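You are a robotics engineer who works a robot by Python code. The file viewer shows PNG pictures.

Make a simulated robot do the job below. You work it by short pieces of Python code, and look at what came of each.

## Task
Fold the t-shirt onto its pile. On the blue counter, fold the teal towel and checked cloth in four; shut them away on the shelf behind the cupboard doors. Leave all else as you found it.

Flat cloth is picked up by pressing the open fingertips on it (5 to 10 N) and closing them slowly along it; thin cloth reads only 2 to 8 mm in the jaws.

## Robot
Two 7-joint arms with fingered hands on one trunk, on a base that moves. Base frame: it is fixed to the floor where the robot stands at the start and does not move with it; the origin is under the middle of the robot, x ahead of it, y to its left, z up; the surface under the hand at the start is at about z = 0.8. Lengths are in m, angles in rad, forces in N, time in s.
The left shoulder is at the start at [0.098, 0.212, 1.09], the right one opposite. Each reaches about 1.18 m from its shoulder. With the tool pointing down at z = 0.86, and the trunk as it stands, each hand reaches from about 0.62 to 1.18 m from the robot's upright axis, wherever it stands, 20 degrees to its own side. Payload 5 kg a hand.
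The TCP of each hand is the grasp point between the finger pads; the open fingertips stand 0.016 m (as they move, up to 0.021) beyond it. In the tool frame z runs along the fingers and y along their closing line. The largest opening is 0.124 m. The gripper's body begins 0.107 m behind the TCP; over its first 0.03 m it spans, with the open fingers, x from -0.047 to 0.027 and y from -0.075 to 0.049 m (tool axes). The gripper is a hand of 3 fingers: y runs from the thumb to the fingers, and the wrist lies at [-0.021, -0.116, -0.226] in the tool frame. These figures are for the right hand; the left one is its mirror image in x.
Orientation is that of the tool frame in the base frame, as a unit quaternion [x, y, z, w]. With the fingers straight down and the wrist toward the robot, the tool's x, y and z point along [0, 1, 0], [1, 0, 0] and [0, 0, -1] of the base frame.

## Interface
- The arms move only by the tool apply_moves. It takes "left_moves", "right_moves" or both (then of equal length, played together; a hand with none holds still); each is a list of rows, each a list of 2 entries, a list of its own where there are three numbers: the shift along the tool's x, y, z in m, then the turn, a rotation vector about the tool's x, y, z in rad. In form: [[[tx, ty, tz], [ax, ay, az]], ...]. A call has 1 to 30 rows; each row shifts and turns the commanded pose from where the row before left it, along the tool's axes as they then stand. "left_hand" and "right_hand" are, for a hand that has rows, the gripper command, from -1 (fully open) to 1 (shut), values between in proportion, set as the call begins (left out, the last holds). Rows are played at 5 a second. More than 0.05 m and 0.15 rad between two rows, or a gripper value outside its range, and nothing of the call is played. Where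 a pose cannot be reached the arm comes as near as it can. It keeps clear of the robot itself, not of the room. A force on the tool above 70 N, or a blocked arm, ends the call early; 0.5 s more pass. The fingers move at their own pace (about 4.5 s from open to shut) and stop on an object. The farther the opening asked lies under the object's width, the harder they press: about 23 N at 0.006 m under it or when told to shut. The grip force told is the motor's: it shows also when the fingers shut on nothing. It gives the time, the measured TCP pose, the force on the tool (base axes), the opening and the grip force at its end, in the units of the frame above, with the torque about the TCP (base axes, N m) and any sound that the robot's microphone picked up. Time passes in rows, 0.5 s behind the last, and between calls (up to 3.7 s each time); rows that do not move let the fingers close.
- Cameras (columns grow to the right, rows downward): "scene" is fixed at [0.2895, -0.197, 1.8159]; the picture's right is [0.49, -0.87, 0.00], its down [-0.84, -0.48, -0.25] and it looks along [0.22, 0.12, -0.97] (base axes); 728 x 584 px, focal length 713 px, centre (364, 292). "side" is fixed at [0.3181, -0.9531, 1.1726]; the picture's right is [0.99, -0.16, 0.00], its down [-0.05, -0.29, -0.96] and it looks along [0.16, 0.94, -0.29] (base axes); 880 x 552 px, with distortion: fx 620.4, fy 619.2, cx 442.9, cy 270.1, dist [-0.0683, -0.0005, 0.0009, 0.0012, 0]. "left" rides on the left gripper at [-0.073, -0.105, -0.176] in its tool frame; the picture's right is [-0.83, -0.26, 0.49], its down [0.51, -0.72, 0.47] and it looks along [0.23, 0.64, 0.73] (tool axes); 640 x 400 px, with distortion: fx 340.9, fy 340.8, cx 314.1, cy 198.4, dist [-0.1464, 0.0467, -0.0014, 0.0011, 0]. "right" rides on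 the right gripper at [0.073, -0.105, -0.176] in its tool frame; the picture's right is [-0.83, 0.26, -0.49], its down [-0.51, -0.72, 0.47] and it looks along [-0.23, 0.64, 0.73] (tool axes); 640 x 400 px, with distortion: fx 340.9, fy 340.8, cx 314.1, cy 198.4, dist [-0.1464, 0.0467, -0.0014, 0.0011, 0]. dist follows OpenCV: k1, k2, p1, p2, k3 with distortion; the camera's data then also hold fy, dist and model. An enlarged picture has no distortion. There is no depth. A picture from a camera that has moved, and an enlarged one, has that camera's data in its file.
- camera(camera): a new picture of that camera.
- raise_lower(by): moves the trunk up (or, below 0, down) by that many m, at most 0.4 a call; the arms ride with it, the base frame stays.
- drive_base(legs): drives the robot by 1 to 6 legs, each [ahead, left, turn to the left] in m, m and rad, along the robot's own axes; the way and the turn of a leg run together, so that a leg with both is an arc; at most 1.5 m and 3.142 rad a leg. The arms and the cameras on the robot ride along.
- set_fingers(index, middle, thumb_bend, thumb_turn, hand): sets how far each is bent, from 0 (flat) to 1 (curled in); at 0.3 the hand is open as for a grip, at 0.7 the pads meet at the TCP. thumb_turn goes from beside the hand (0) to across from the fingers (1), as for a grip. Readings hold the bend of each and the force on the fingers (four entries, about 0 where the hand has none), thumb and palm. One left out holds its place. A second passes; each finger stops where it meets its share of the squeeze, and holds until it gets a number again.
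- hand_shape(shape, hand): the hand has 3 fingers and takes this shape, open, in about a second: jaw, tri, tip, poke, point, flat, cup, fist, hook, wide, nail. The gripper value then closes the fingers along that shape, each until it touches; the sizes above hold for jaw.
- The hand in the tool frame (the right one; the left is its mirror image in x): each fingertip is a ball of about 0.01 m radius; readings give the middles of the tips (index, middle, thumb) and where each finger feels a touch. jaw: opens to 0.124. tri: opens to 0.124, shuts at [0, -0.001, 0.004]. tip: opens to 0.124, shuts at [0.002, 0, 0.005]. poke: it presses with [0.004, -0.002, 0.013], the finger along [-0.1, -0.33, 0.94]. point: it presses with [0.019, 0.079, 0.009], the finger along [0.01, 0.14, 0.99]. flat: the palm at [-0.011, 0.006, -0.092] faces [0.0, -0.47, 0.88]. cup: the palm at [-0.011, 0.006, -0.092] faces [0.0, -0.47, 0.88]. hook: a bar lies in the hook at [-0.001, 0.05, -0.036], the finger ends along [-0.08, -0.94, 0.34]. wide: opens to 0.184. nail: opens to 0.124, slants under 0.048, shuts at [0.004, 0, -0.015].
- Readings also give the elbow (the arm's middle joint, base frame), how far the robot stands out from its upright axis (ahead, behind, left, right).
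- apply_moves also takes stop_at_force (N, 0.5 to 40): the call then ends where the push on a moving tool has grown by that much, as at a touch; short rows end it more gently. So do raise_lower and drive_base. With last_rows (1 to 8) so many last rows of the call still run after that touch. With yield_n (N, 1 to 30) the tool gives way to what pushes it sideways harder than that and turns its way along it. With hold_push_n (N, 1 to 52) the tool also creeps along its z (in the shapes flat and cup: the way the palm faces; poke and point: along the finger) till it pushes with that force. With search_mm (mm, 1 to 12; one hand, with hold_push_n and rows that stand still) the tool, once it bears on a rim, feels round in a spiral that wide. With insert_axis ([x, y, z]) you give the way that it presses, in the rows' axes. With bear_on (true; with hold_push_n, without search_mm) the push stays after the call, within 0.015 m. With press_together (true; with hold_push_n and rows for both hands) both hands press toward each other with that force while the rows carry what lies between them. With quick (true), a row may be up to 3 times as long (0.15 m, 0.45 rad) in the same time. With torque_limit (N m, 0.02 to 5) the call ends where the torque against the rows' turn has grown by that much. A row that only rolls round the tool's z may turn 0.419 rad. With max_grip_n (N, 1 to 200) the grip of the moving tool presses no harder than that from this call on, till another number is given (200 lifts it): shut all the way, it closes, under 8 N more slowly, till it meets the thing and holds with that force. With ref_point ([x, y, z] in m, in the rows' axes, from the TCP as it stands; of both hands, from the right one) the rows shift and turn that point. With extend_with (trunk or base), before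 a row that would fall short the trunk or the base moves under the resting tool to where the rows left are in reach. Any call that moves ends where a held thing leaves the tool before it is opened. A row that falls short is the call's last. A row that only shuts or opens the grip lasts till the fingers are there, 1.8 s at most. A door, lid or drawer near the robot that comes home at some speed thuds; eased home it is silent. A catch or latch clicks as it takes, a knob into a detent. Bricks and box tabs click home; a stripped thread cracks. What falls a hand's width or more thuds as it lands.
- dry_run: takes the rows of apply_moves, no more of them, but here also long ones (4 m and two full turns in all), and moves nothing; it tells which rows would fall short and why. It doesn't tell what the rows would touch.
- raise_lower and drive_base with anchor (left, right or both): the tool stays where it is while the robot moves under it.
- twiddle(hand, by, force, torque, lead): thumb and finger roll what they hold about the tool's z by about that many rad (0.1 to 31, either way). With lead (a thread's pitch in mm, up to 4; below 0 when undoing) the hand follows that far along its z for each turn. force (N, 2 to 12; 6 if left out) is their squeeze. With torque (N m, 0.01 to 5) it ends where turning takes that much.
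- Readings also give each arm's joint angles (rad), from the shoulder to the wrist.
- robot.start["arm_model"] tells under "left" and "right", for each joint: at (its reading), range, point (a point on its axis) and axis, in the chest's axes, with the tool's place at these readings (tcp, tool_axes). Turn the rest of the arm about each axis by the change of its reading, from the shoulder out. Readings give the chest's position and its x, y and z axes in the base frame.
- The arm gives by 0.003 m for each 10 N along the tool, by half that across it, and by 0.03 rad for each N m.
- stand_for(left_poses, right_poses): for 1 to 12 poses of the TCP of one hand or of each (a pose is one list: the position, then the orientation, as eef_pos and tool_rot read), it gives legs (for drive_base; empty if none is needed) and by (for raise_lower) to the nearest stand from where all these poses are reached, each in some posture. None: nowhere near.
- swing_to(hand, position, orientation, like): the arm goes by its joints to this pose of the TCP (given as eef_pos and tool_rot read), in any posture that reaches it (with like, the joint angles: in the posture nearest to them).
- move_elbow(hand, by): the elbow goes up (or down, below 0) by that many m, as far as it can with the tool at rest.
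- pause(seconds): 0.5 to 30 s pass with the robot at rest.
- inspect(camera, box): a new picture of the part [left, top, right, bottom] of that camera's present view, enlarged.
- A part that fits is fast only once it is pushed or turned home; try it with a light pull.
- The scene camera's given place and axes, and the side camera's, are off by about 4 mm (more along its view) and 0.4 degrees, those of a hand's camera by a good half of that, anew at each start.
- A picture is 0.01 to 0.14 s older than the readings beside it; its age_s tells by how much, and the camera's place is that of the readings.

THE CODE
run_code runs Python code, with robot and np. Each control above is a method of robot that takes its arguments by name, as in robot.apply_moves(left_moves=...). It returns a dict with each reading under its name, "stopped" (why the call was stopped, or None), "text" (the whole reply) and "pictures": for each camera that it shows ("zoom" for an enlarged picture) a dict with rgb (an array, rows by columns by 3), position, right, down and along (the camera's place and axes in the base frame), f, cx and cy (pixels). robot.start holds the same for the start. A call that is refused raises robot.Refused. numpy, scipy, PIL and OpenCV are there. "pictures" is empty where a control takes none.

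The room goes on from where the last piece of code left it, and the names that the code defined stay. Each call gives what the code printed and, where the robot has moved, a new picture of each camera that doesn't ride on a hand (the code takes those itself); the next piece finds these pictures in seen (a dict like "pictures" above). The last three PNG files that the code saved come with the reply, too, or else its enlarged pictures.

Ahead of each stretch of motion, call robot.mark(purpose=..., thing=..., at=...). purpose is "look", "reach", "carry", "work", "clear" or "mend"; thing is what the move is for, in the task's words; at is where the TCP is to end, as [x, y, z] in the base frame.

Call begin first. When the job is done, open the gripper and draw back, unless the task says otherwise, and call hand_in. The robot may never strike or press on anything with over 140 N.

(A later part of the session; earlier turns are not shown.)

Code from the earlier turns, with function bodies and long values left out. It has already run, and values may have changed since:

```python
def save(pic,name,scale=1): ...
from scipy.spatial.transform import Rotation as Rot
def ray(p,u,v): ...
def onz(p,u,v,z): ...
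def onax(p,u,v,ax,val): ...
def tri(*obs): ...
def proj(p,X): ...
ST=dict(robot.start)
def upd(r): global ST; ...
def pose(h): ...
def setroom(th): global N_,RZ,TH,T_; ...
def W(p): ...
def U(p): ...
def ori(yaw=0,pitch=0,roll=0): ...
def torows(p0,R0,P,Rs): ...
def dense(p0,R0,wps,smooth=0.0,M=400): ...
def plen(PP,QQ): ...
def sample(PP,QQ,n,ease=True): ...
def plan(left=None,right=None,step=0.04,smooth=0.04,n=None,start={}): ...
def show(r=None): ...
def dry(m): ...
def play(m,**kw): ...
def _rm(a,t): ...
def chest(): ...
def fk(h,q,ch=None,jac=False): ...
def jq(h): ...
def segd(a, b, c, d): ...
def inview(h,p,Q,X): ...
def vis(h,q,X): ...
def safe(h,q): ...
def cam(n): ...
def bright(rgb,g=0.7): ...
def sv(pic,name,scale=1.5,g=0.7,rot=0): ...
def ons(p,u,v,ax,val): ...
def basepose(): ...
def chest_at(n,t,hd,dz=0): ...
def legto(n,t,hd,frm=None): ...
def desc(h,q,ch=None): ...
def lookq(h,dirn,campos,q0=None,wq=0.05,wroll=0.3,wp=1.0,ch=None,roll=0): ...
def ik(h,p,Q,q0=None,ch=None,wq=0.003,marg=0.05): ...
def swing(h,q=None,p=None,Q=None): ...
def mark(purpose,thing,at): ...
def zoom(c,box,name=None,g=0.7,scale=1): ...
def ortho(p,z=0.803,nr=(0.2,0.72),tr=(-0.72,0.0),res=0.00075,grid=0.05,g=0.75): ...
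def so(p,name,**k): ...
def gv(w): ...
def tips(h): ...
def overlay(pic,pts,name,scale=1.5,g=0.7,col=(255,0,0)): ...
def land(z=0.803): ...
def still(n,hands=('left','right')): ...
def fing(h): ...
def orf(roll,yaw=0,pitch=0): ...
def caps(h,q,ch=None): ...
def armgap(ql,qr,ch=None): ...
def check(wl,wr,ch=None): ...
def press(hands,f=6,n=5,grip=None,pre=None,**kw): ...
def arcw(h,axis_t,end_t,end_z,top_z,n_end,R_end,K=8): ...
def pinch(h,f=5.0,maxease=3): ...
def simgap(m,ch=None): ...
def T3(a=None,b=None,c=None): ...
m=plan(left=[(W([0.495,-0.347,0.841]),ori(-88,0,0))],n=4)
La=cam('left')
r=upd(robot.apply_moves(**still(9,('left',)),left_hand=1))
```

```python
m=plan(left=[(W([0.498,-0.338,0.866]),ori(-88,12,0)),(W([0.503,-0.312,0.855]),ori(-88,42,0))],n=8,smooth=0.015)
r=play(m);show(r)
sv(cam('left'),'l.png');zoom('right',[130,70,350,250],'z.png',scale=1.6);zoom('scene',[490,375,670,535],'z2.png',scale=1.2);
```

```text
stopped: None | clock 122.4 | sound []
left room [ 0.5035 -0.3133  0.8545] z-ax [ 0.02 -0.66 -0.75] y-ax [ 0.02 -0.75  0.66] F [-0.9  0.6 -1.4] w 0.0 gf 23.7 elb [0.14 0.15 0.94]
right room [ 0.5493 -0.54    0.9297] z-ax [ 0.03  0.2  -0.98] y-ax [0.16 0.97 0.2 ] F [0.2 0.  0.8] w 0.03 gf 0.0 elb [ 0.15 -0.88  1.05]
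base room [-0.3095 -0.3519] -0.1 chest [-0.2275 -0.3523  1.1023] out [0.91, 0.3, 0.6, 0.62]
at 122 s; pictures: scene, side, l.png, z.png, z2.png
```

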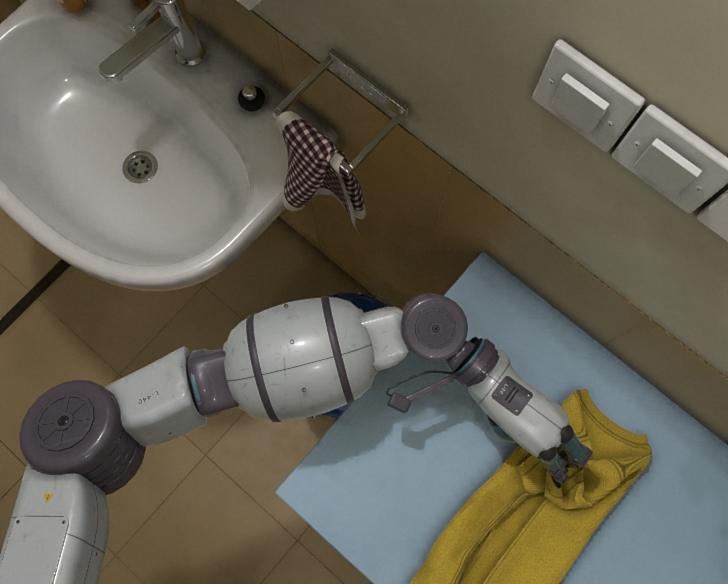

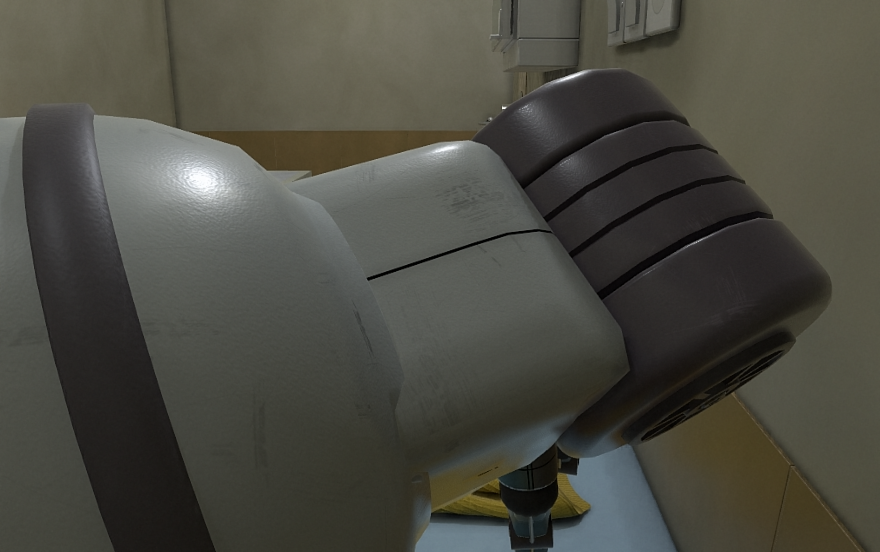

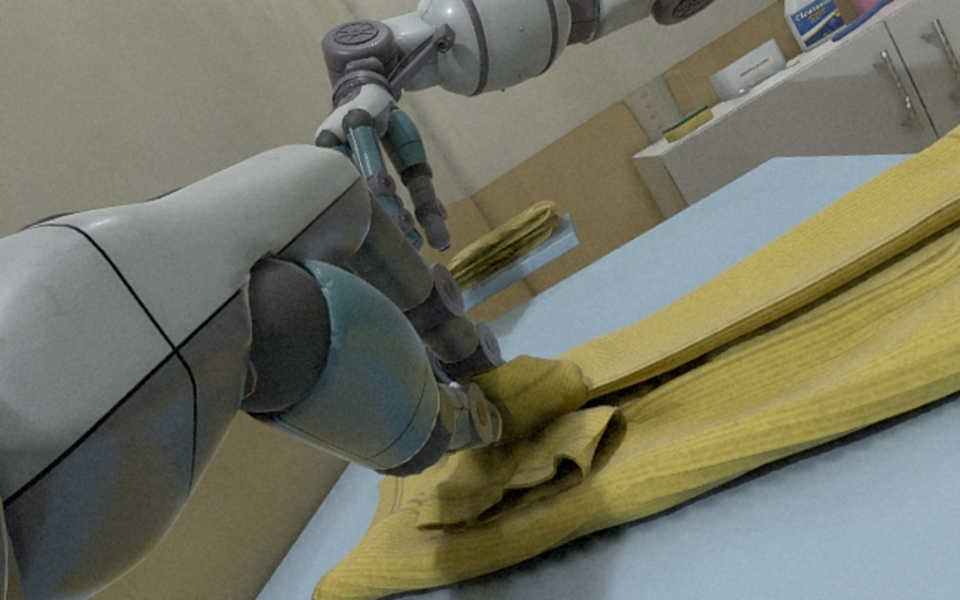

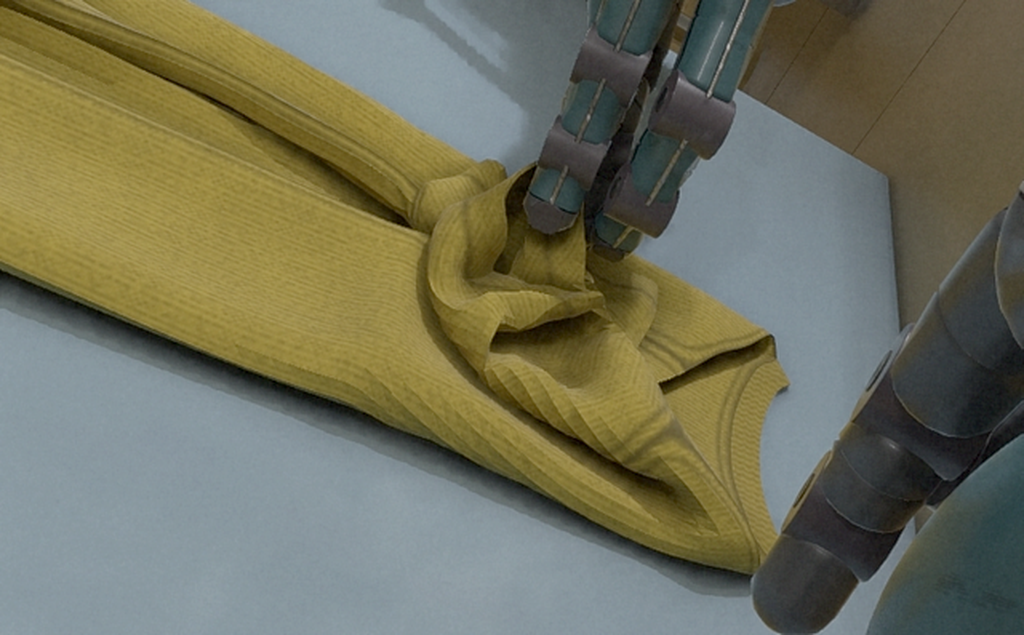

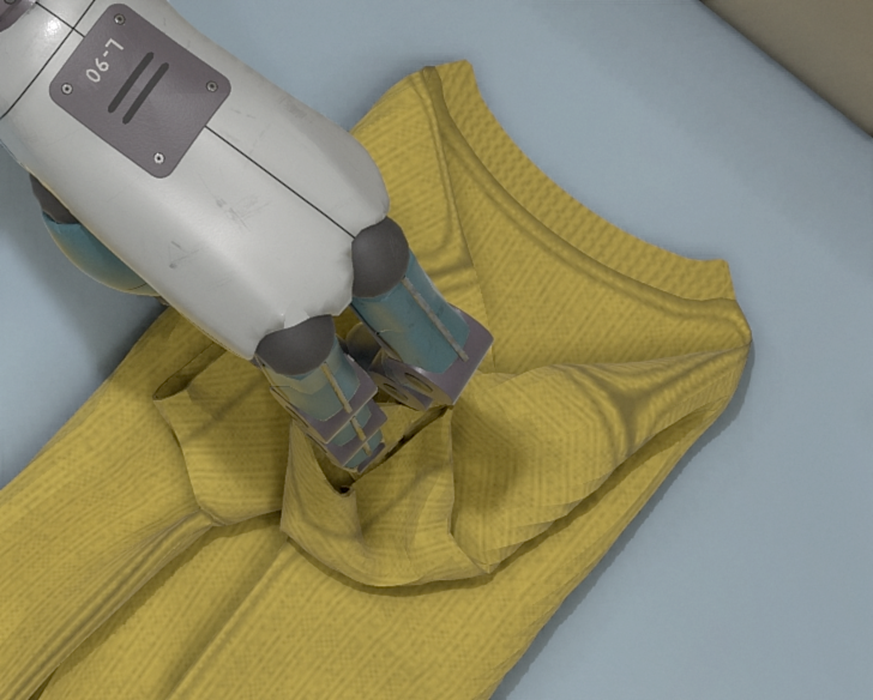

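```python
Lcup=cam('left')
m=plan(left=[(W([0.503,-0.316,0.837]),ori(-88,40,0))],n=3);r=play(m)
mark('clear','t-shirt',W([0.56,-0.25,0.91]))
m=plan(left=[(W([0.503,-0.312,0.842]),ori(-88,36,0))],n=3);r=play(m,left_hand=gv(0.025))
m=plan(left=[(W([0.505,-0.295,0.875]),ori(-88,32,0)),(W([0.55,-0.22,0.91]),ori(-85,20,0))],n=6);r=play(m);show(r)
sv(cam('left'),'l.png');Zr=zoom('right',[130,70,350,250],'z.png',scale=1.6);Zs=zoom('scene',[490,375,670,535],'z2.png',scale=1.2);
```

```text
stopped: None | clock 126.2 | sound []
left room [ 0.5506 -0.2196  0.9102] z-ax [ 0.03 -0.34 -0.94] y-ax [ 0.08 -0.94  0.34] F [-0.3  0.5 -0.9] w 0.0248 gf 0.0 elb [0.16 0.16 1.03]
right room [ 0.5493 -0.54    0.9296] z-ax [ 0.03  0.2  -0.98] y-ax [0.16 0.97 0.2 ] F [ 0.3 -0.   0.6] w 0.03 gf 0.1 elb [ 0.15 -0.88  1.05]
base room [-0.3096 -0.352 ] -0.1 chest [-0.2275 -0.3523  1.1032] out [0.92, 0.3, 0.6, 0.62]
at 126 s; pictures: scene, side, l.png, z.png, z2.png
```

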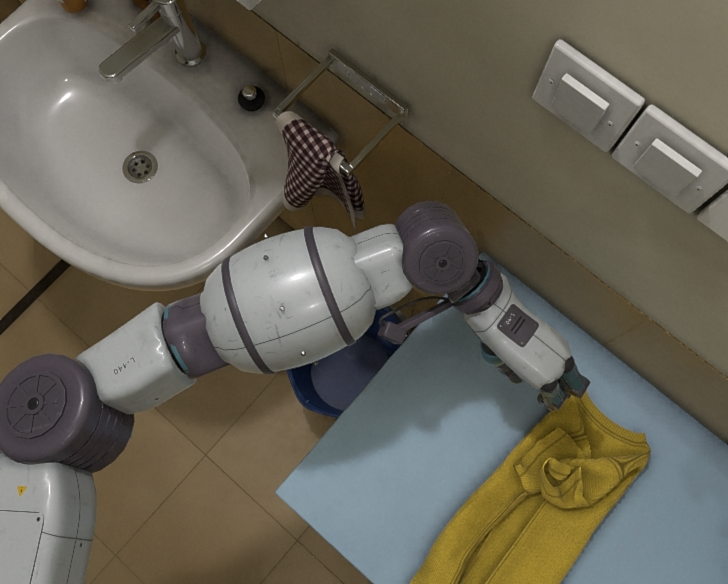

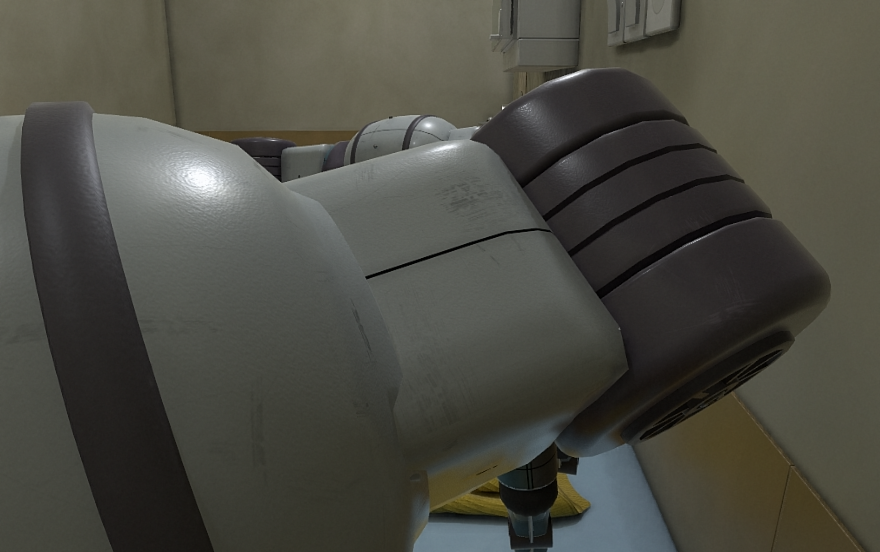

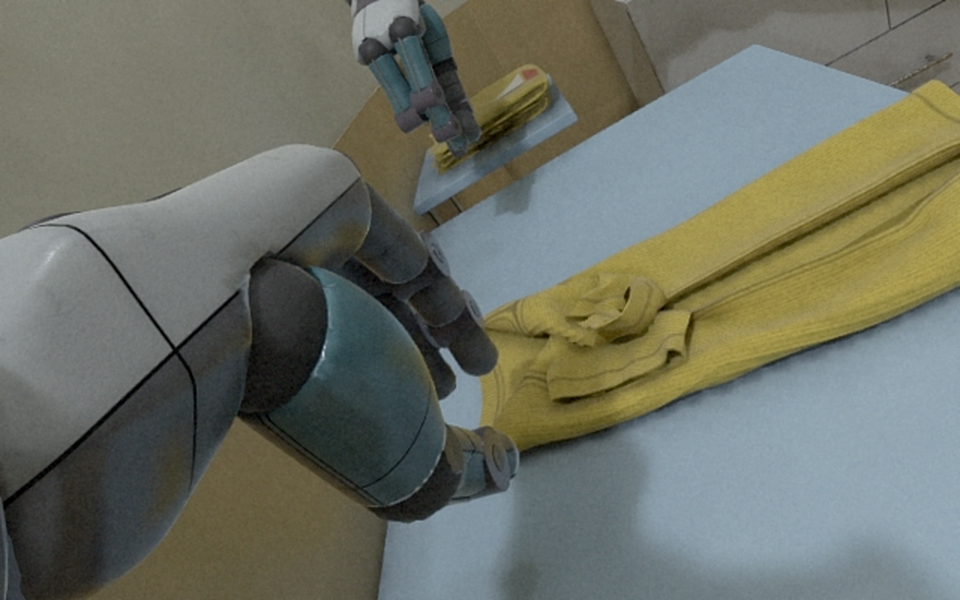

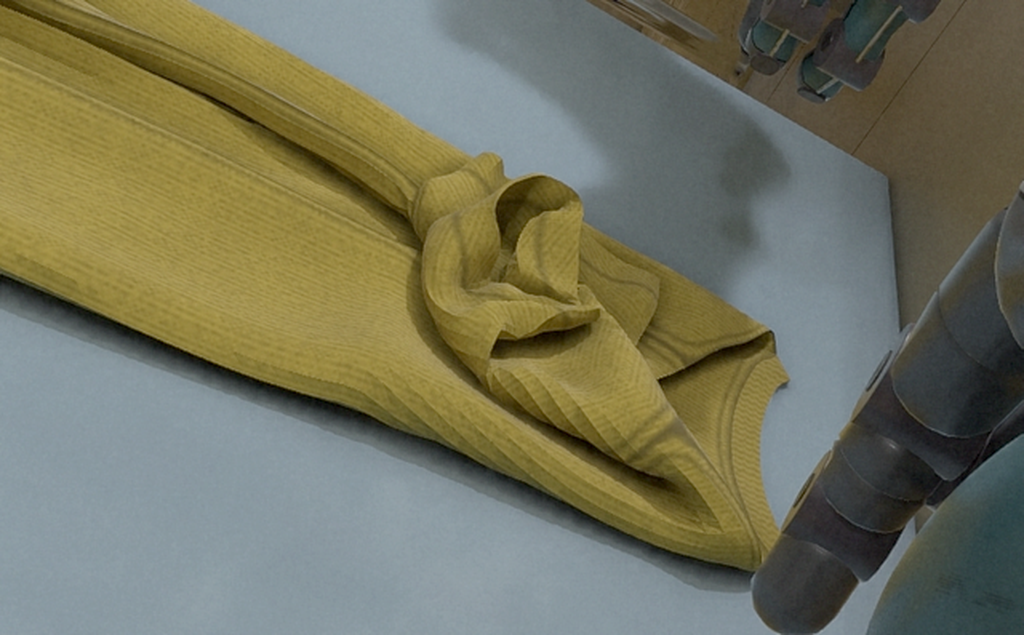

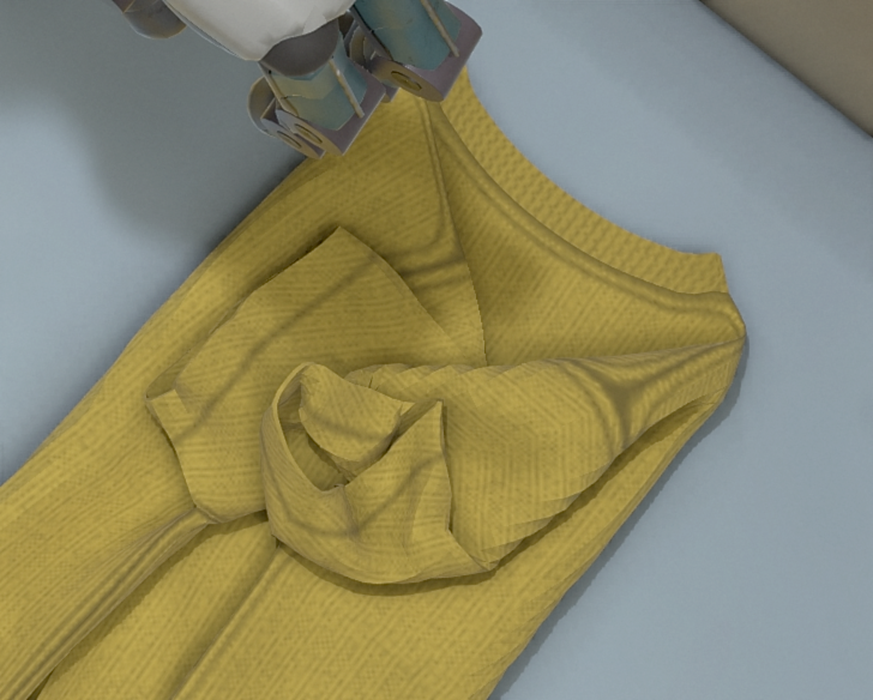

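```python
def RT(th): return Rot.from_rotvec(T_*np.radians(th))   # + tips the hand's top toward the wall
oL=ori(-108,0,52);oR=ori(108,0,-52)
print(U(oL.apply([0,0,1])),U(oL.apply([0,1,0])),U((RT(90)*oL).apply([0,0,1])))
path=[(0.245,0.826,0),(0.18,0.93,40),(0.30,1.0,62),(0.50,0.85,88)]
check([(W([n,-0.293,z]),RT(a)*oL) for n,z,a in path],[(W([n,-0.40,z]),RT(a)*oR) for n,z,a in path])
```

```text
[ 0.7494 -0.2435 -0.6157] [-0.309  -0.9511 -0.    ] [-0.6157 -0.2435 -0.7494]
err 0.019 0.019 (np.float64(0.048), 'fing', 'fing')
 q [ 1.49  1.14 -1.13  2.46  1.03 -0.61 -0.88] tcp [ 0.26 -0.29  0.82] cam [ 0.12 -0.13  0.87] along [ 0.46 -0.85 -0.27] right [-0.05  0.28 -0.96] elb [-0.03  0.28  0.95] wr [ 0.15 -0.13  0.98]
 q [ 1.5   1.11 -1.14  2.46  0.99 -0.63 -0.84] tcp [ 0.26 -0.4   0.82] cam [ 0.12 -0.56  0.87] along [ 0.46  0.85 -0.27] right [0.05 0.28 0.96] elb [-0.01 -0.98  0.95] wr [ 0.15 -0.57  0.98]
err 0.0 0.0 (np.float64(0.043), 'palm', 'palm')
 q [ 1.76  1.06 -0.98  2.4   1.84 -1.02 -0.63] tcp [ 0.18 -0.29  0.93] cam [ 0.1  -0.14  1.06] along [ 0.2  -0.83 -0.52] right [-0.64  0.29 -0.71] elb [0.03 0.26 1.  ] wr [ 0.19 -0.13  1.13]
 q [ 1.77  1.03 -0.98  2.4   1.81 -1.03 -0.59] tcp [ 0.18 -0.4   0.93] cam [ 0.1  -0.56  1.06] along [ 0.2   0.83 -0.52] right [0.64 0.29 0.71] elb [ 0.04 -0.96  1.  ] wr [ 0.19 -0.56  1.13]
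err 0.0 0.0 (np.float64(0.043), 'palm', 'palm')
 q [ 1.89  0.82 -0.97  1.89  2.17 -1.34 -0.63] tcp [ 0.3  -0.29  1.  ] cam [ 0.28 -0.14  1.15] along [-0.01 -0.83 -0.55] right [-0.86  0.29 -0.41] elb [0.13 0.19 1.01] wr [ 0.38 -0.13  1.18]
 q [ 1.89  0.79 -0.97  1.89  2.15 -1.34 -0.61] tcp [ 0.3 -0.4  1. ] cam [ 0.28 -0.56  1.15] along [-0.01  0.83 -0.55] right [0.86 0.29 0.41] elb [ 0.13 -0.88  1.  ] wr [ 0.38 -0.56  1.18]
err 0.0 0.0 (np.float64(0.043), 'palm', 'palm')
 q [ 1.88  0.37 -1.07  0.84  2.23 -1.76 -0.92] tcp [ 0.5  -0.29  0.85] cam [ 0.55 -0.14  0.99] along [-0.25 -0.83 -0.49] right [-0.96  0.29  0.  ] elb [0.23 0.   0.96] wr [ 0.65 -0.13  0.98]
 q [ 1.87  0.35 -1.06  0.83  2.21 -1.75 -0.91] tcp [ 0.5  -0.4   0.85] cam [ 0.55 -0.56  0.99] along [-0.25  0.83 -0.49] right [ 0.96  0.29 -0.  ] elb [ 0.23 -0.7   0.96] wr [ 0.65 -0.56  0.98]
at 126 s; pictures: none, as the robot has not moved
```

```python
mark('reach','t-shirt',W([0.24,-0.29,0.87]))
r=upd(robot.raise_lower(by=0.10));show(r);print(ST['chest axes'],ST['trunk travel left (down, up)'])
oL=ori(-105,0,60);oR=ori(105,0,-60)
path=[(0.245,0.826,0),(0.17,0.93,45),(0.29,1.0,68),(0.48,0.85,90)]
check([(W([n,-0.293,z]),RT(a)*oL) for n,z,a in path],[(W([n,-0.40,z]),RT(a)*oR) for n,z,a in path])
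```

```text
stopped: None | clock 128.0 | sound []
left room [ 0.5509 -0.2202  1.0081] z-ax [ 0.02 -0.34 -0.94] y-ax [ 0.09 -0.94  0.34] F [-0.5  0.6 -1.1] w 0.0248 gf 0.1 elb [0.16 0.07 1.  ]
right room [ 0.5504 -0.5404  1.028 ] z-ax [ 0.03  0.2  -0.98] y-ax [0.17 0.97 0.2 ] F [ 0.2 -0.1  0.6] w 0.0298 gf 0.0 elb [ 0.16 -0.8   1.03]
base room [-0.3095 -0.3519] -0.2 chest [-0.2437 -0.3524  1.1952] out [0.92, 0.28, 0.51, 0.54]
[[0.84, -0.1701, -0.5152], [0.1985, 0.9801, 0.0], [0.5049, -0.1023, 0.8571]] [-0.38, 0.184]
err 0.0 0.0 (np.float64(0.039), 'palm', 'palm')
 q [ 0.54  0.74 -0.43  2.42  0.87 -0.79 -1.39] tcp [ 0.25 -0.29  0.83] cam [ 0.09 -0.14  0.85] along [ 0.56 -0.81 -0.17] right [ 0.08  0.25 -0.96] elb [-0.2   0.17  0.82] wr [ 0.1  -0.13  0.96]
 q [ 0.61  0.79 -0.53  2.42  0.8  -0.75 -1.28] tcp [ 0.25 -0.4   0.83] cam [ 0.09 -0.55  0.85] along [ 0.56  0.81 -0.17] right [-0.08  0.25  0.96] elb [-0.17 -0.89  0.84] wr [ 0.1  -0.56  0.96]
err 0.0 0.0 (np.float64(0.039), 'palm', 'palm')
 q [ 1.02  0.78 -0.45  2.43  1.46 -1.35 -0.66] tcp [ 0.17 -0.29  0.93] cam [ 0.08 -0.14  1.06] along [ 0.28 -0.81 -0.51] right [-0.63  0.25 -0.74] elb [-0.04  0.18  0.89] wr [ 0.16 -0.13  1.13]
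 q [ 1.07  0.79 -0.53  2.43  1.45 -1.3  -0.63] tcp [ 0.17 -0.4   0.93] cam [ 0.08 -0.55  1.06] along [ 0.28  0.81 -0.51] right [0.63 0.25 0.74] elb [-0.02 -0.89  0.9 ] wr [ 0.16 -0.56  1.13]
err 0.0 0.0 (np.float64(0.039), 'palm', 'palm')
 q [ 1.35  0.59 -0.51  1.93  1.77 -1.61 -0.55] tcp [ 0.29 -0.29  1.  ] cam [ 0.25 -0.14  1.15] along [ 0.05 -0.81 -0.58] right [-0.86  0.25 -0.43] elb [0.09 0.11 0.93] wr [ 0.36 -0.13  1.19]
 q [ 1.38  0.6  -0.57  1.93  1.78 -1.57 -0.54] tcp [ 0.29 -0.4   1.  ] cam [ 0.25 -0.55  1.15] along [ 0.05  0.81 -0.58] right [0.86 0.25 0.43] elb [ 0.1  -0.82  0.94] wr [ 0.36 -0.56  1.19]
err 0.0 0.0 (np.float64(0.039), 'palm', 'palm')
 q [ 1.55  0.28 -0.65  0.91  1.74 -1.81 -0.94] tcp [ 0.48 -0.29  0.85] cam [ 0.5  -0.14  1.01] along [-0.17 -0.81 -0.56] right [-0.96  0.25 -0.08] elb [ 0.18 -0.03  0.96] wr [ 0.61 -0.13  1.  ]
 q [ 1.56  0.28 -0.69  0.91  1.77 -1.78 -0.94] tcp [ 0.48 -0.4   0.85] cam [ 0.5  -0.55  1.01] along [-0.17  0.81 -0.56] right [0.96 0.25 0.08] elb [ 0.18 -0.68  0.96] wr [ 0.61 -0.56  1.  ]
at 128 s; pictures: scene, side
```

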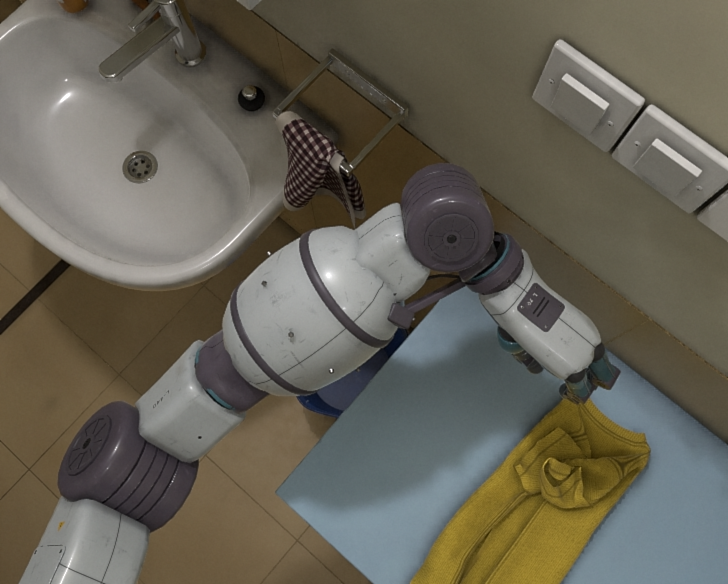

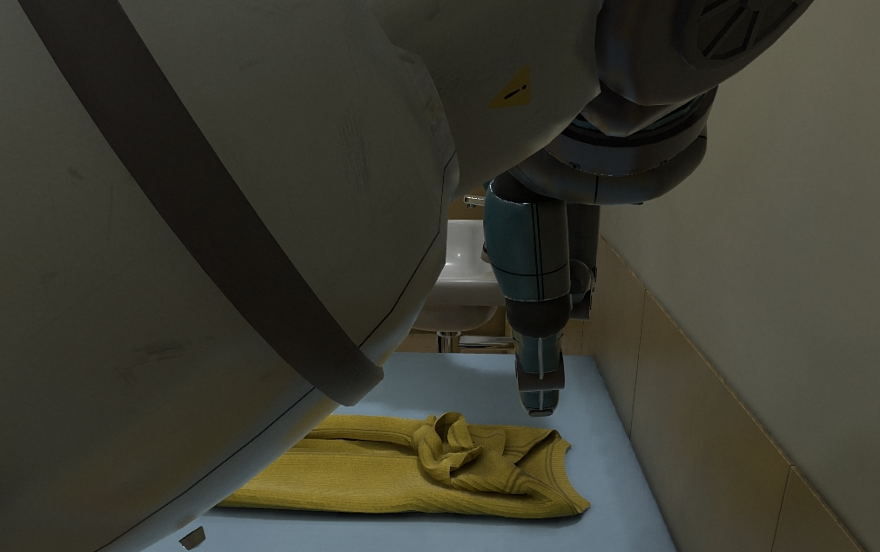

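```python
r=upd(robot.hand_shape(shape='tip',hand='left'))
m=plan(left=[(W([0.33,-0.24,0.95]),ori(-100,5,30)),(W([0.262,-0.265,0.89]),ori(-105,0,50))],right=[(W([0.33,-0.47,0.95]),ori(100,5,-30)),(W([0.262,-0.425,0.89]),ori(105,0,-50))],n=16);d=dry(m);print(simgap(m)[:2])
if 'short' not in d['text']:
    r=play(m,left_hand=gv(0.028));show(r)
    Lc=cam('left');Rc=cam('right');sv(Lc,'l.png');sv(Rc,'r.png');Zd=zoom('side',[110,380,330,540],'z.png',scale=1.2)
```

```text
every row is in reach
left fingertips at the last pose, as now bent (base frame): [[0.177, -0.374, 0.887], [0.179, -0.29, 0.934], [0.239, -0.246, 0.888]]
right fingertips at the last pose, as now bent (base frame): [[0.174, -0.443, 0.887], [0.137, -0.474, 0.937], [0.177, -0.494, 0.888]]
((np.float64(0.087), 'palm', 'palm'), 15)
stopped: None | clock 133.4 | sound []
left room [ 0.2628 -0.2634  0.8891] z-ax [ 0.74 -0.2  -0.64] y-ax [-0.26 -0.97  0.  ] F [-0.7 -0.4  1.2] w 0.0284 gf 0.2 elb [-0.11  0.22  0.89]
right room [ 0.2618 -0.4243  0.8914] z-ax [ 0.74  0.2  -0.64] y-ax [-0.26  0.97 -0.  ] F [-0.8  0.3  2.4] w 0.0298 gf 0.0 elb [-0.09 -0.92  0.89]
base room [-0.3095 -0.3519] -0.1 chest [-0.2443 -0.3521  1.1947] out [0.6, 0.28, 0.67, 0.66]
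at 133 s; pictures: scene, side, l.png, r.png, z.png
```

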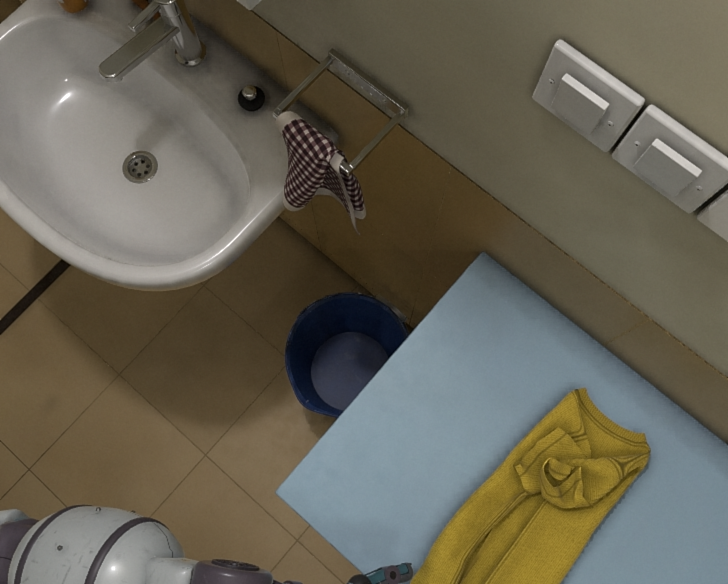

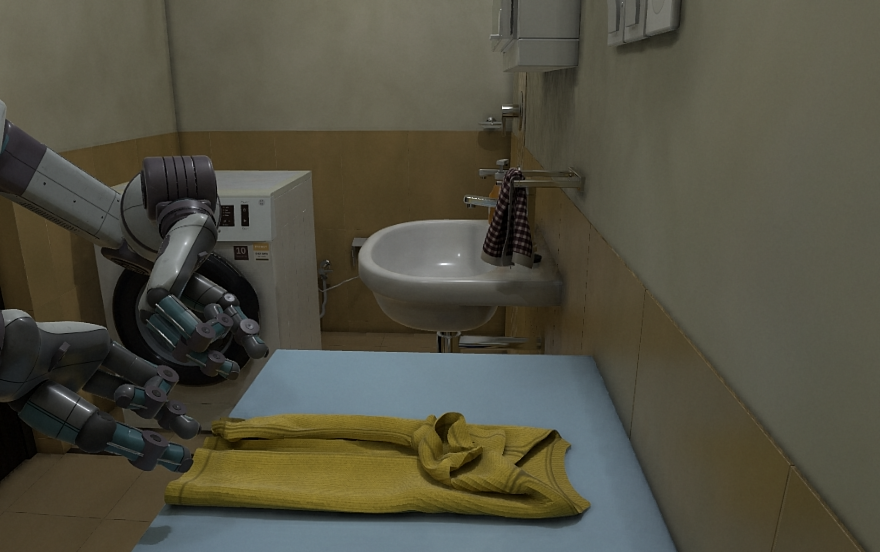

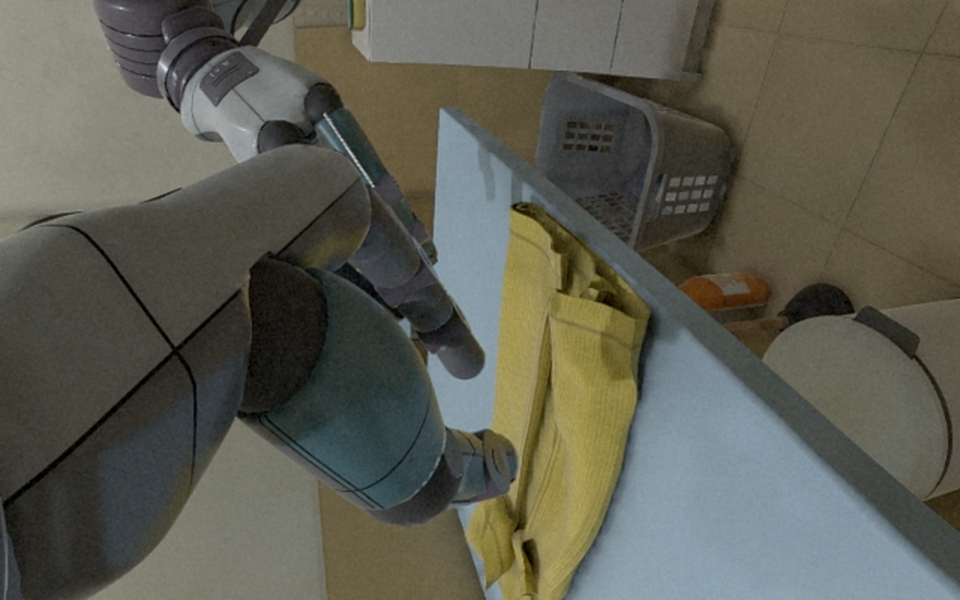

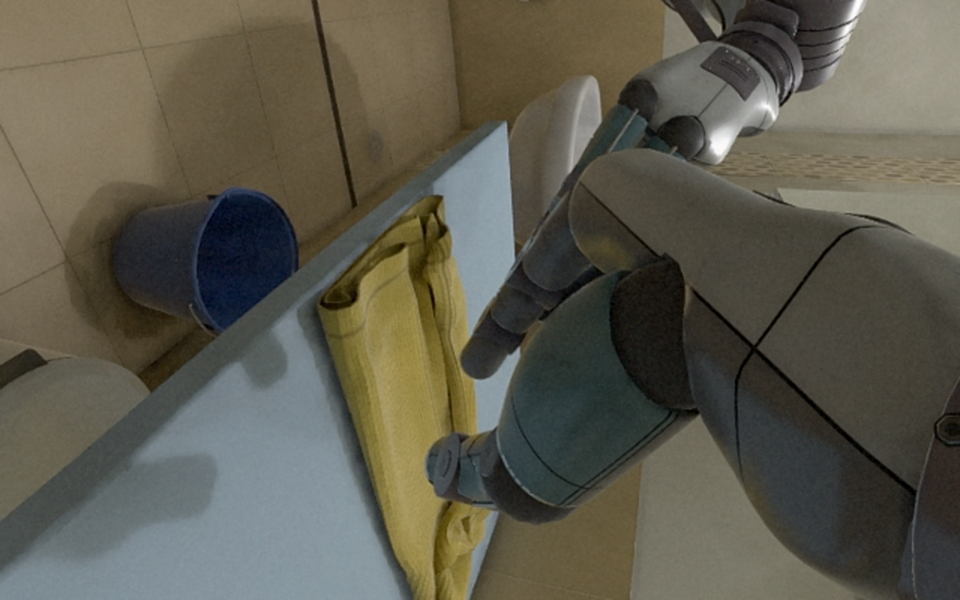

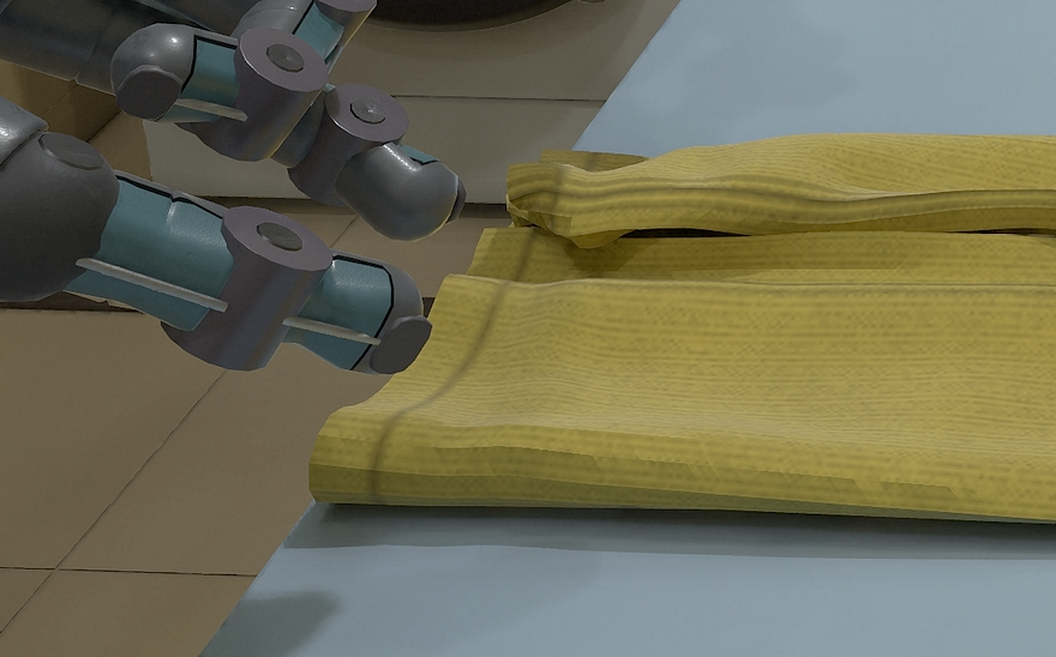

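```python
for nm,u,v,z in[('L corner',651,310,0.806),('L edge',637,400,0.808),('L flap corner',556,292,0.835),('R corner',512,207,0.82),('counter edge',800,420,0.8),('counter edge',680,314,0.8),('cFR',441,109,0.8)]: print(nm,ons(Lc,u/1.5,v/1.5,2,z))
for nm,u,v,z in[('R corner',317,303,0.81),('R edge',350,400,0.81),('R flap corner',406,244,0.83),('counter edge',100,440,0.8),('counter edge',280,300,0.8),('cFL',506,122,0.8)]: print(nm,ons(Rc,u/1.5,v/1.5,2,z))
so(Lc,'o1.png',z=0.81,nr=(0.18,0.45),tr=(-0.5,-0.2),res=0.0004);so(Rc,'o2.png',z=0.81,nr=(0.18,0.45),tr=(-0.5,-0.2),res=0.0004)
Lbask=Lc
```

```text
L corner [ 0.2301 -0.2686  0.806 ]
L edge [ 0.2733 -0.257   0.808 ]
L flap corner [ 0.2389 -0.3041  0.835 ]
R corner [ 0.2352 -0.4044  0.82  ]
counter edge [ 0.2243 -0.1897  0.8   ]
counter edge [ 0.2256 -0.2571  0.8   ]
cFR [ 0.2278 -0.6755  0.8   ]
R corner [ 0.2322 -0.4033  0.81  ]
R edge [ 0.2973 -0.3993  0.81  ]
R flap corner [ 0.2301 -0.3417  0.83  ]
counter edge [ 0.2162 -0.5117  0.8   ]
counter edge [ 0.224  -0.4156  0.8   ]
cFL [0.245  0.0126 0.8   ]
at 133 s; pictures: o1.png, o2.png
```

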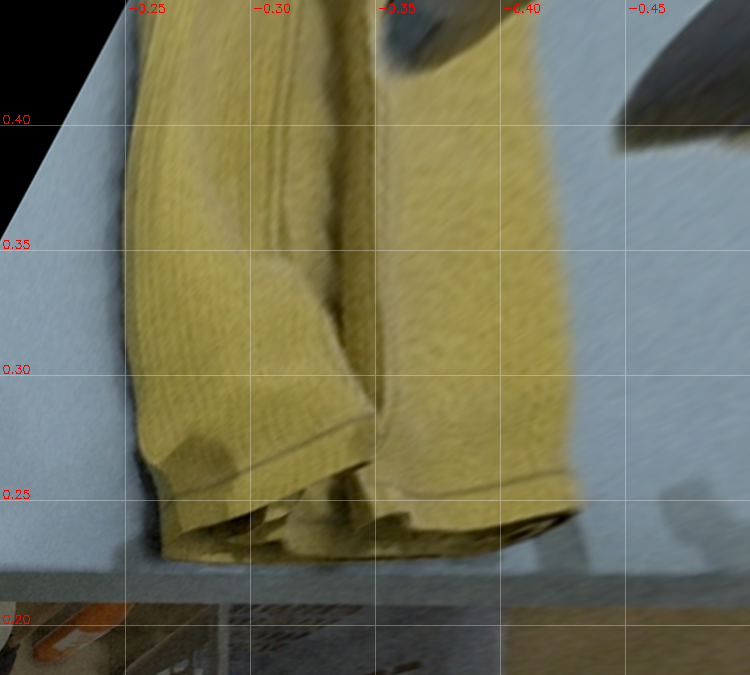

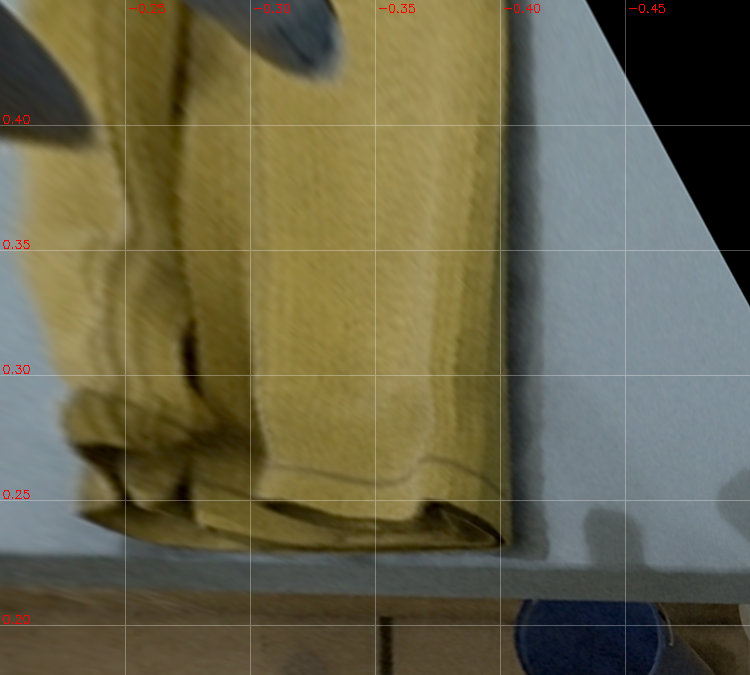

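```python
oL=ori(-105,0,58);oR=ori(105,0,-58)
mark('work','t-shirt',W([0.25,-0.283,0.82]))
m=plan(left=[(W([0.251,-0.280,0.85]),oL),(W([0.251,-0.282,0.826]),oL)],right=[(W([0.250,-0.392,0.85]),oR),(W([0.250,-0.390,0.828]),oR)],n=7,smooth=0.01);d=dry(m)
r=play(m);show(r)
T,G=land(0.803);print(np.array([U(x) for x in T]))
overlay(cam('left'),np.r_[T[[0,2]],G[[0,2]]],'l.png');overlay(cam('right'),np.r_[T[[3,5]],G[[3,5]]],'r.png');Zd=zoom('side',[110,380,330,540],'z.png',scale=1.2)
```

```text
every row is in reach
left fingertips at the last pose, as now bent (base frame): [[0.182, -0.349, 0.822], [0.155, -0.304, 0.868], [0.204, -0.305, 0.824]]
right fingertips at the last pose, as now bent (base frame): [[0.17, -0.407, 0.824], [0.126, -0.439, 0.868], [0.173, -0.458, 0.825]]
stopped: None | clock 135.1 | sound []
left room [ 0.2509 -0.2815  0.8263] z-ax [ 0.82 -0.22 -0.53] y-ax [-0.26 -0.97  0.  ] F [-0.9 -0.5  1.8] w 0.0284 gf 0.1 elb [-0.17  0.21  0.87]
right room [ 0.2495 -0.3898  0.8275] z-ax [ 0.82  0.22 -0.53] y-ax [-0.25  0.97  0.  ] F [-0.6  0.6  3. ] w 0.0298 gf 0.1 elb [-0.15 -0.89  0.84]
base room [-0.3095 -0.3519] -0.1 chest [-0.2446 -0.3522  1.1952] out [0.58, 0.28, 0.66, 0.63]
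[[ 0.2481 -0.3061  0.8231]
 [ 0.212  -0.2667  0.8677]
 [ 0.2602 -0.2594  0.8246]
 [ 0.2469 -0.3647  0.8244]
 [ 0.2108 -0.4046  0.869 ]
 [ 0.2597 -0.4143  0.8255]]
at 135 s; pictures: scene, side, l.png, r.png, z.png
```

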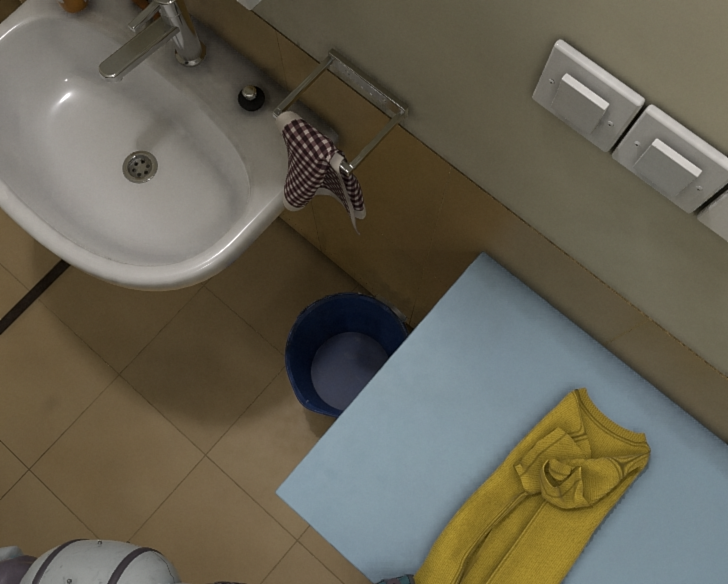

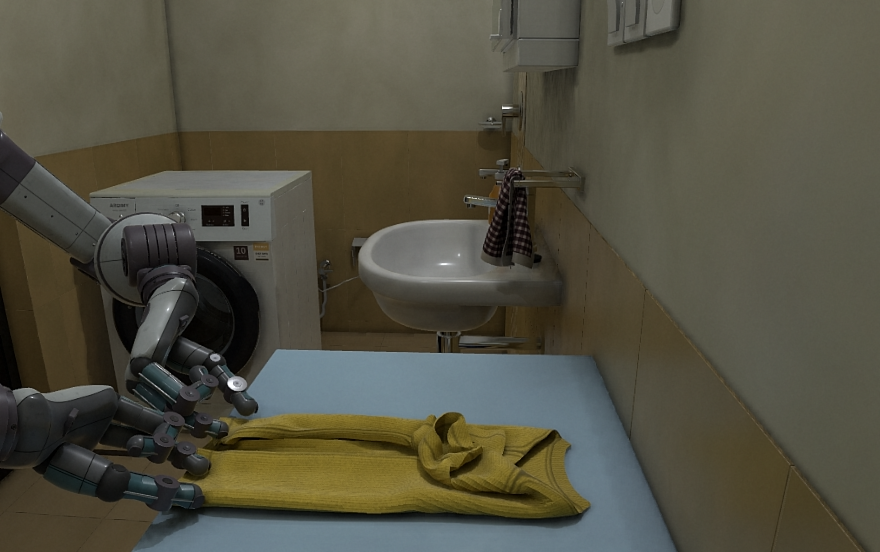

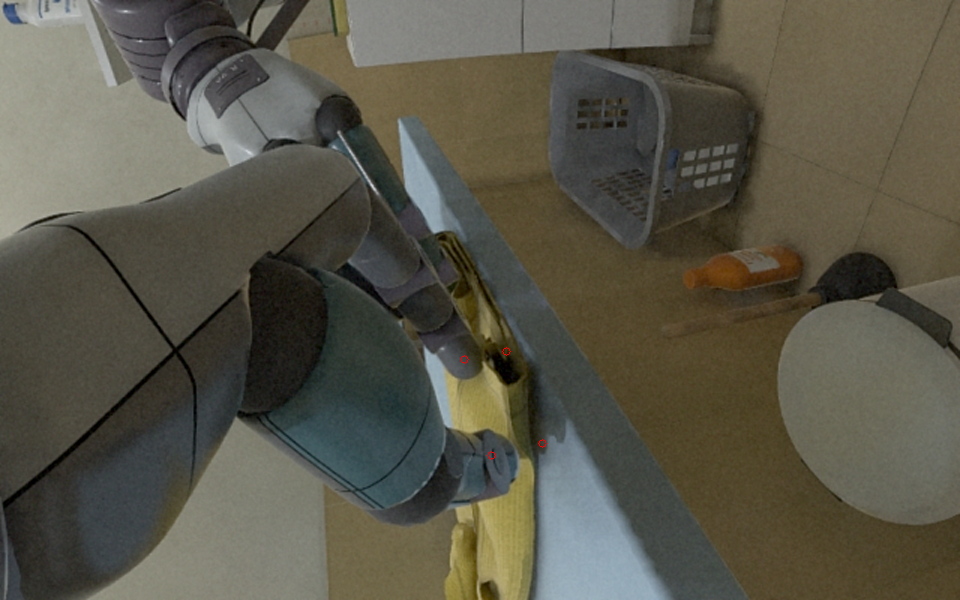

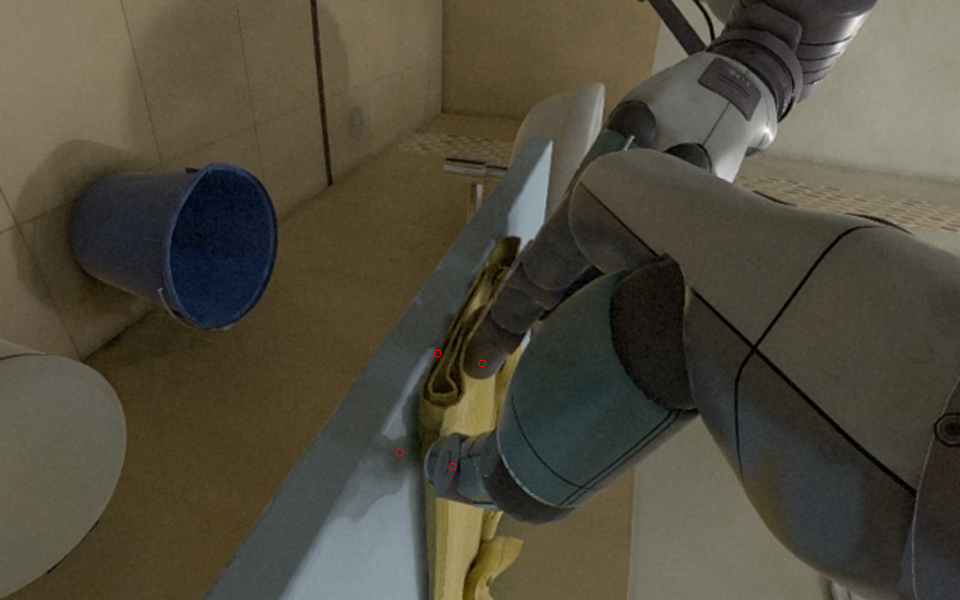

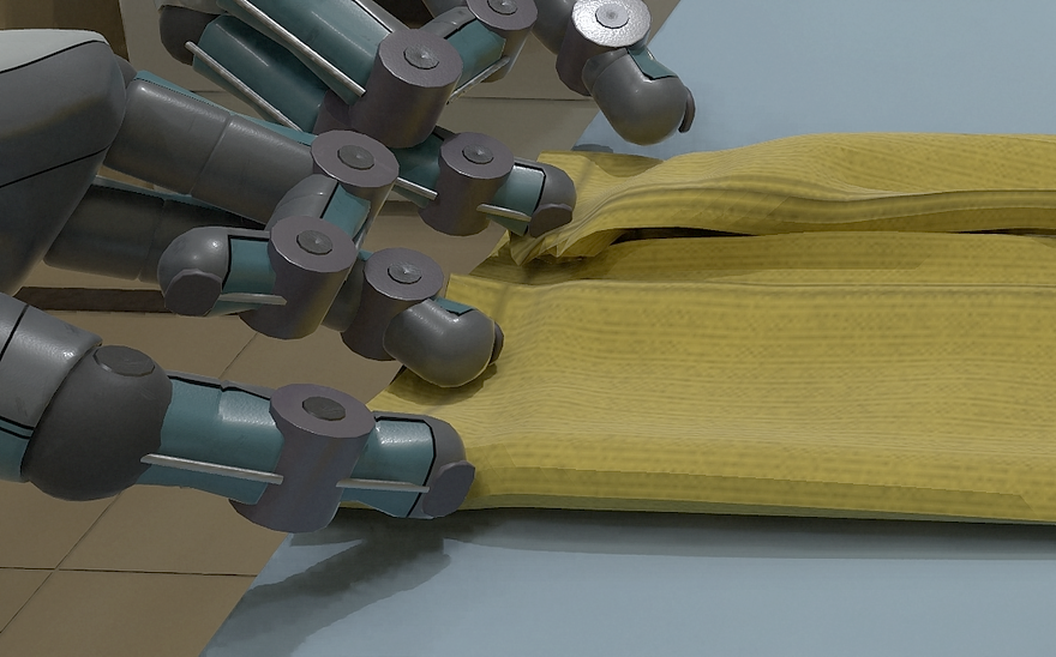

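```python
m=plan(left=[(W([0.255,-0.283,0.823]),oL)],right=[(W([0.254,-0.390,0.825]),oR)],n=1,smooth=0);r=play(m)
r=pinch('left',5);r=pinch('right',5);show(r)
sv(cam('left'),'l.png');sv(cam('right'),'r.png');Zd=zoom('side',[110,380,330,540],'z.png',scale=1.2)
```

```text
touch [ 0.2542 -0.2831  0.8198] [-0.2148 -0.4515  4.6   ] 0.0287
 shut [ 0.254  -0.2845  0.8214] [-0.7974 -3.12    7.1   ] 0.0 None
left tips [[-0.0037, 0.009, 0.0058], [0.0127, -0.0025, -0.0709], [0.0003, -0.0022, 0.0014]] ff [0.0, 0.0, 0.0, 0.0, 0.0, 0.0] bend [0.68, 1.0, 0.7, 1.0]
 touch [ 0.2535 -0.3905  0.8245] [-1.2368  0.5661 10.1   ] 0.0267
 shut [ 0.2535 -0.3897  0.8253] [-0.1233  2.6277  8.3   ] 0.0042 None
right tips [[0.002, 0.0175, 0.0049], [-0.013, -0.0037, -0.0713], [0.0001, -0.0039, 0.0034]] ff [0.0, 0.1, 0.0, 0.1, 0.0, 0.0] bend [0.64, 1.0, 0.7, 1.0]
stopped: None | clock 145.1 | sound []
left room [ 0.2539 -0.2843  0.8214] z-ax [ 0.82 -0.22 -0.53] y-ax [-0.25 -0.97  0.  ] F [-0.7 -3.   6.9] w 0.0 gf 22.9 elb [-0.17  0.21  0.86]
right room [ 0.2535 -0.3897  0.8253] z-ax [ 0.82  0.23 -0.52] y-ax [-0.26  0.96  0.  ] F [-0.1  2.6  8.3] w 0.0042 gf 23.2 elb [-0.14 -0.89  0.85]
base room [-0.3095 -0.3519] -0.1 chest [-0.2454 -0.3524  1.1955] out [0.58, 0.28, 0.65, 0.64]
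at 146 s; pictures: scene, side, l.png, r.png, z.png
```

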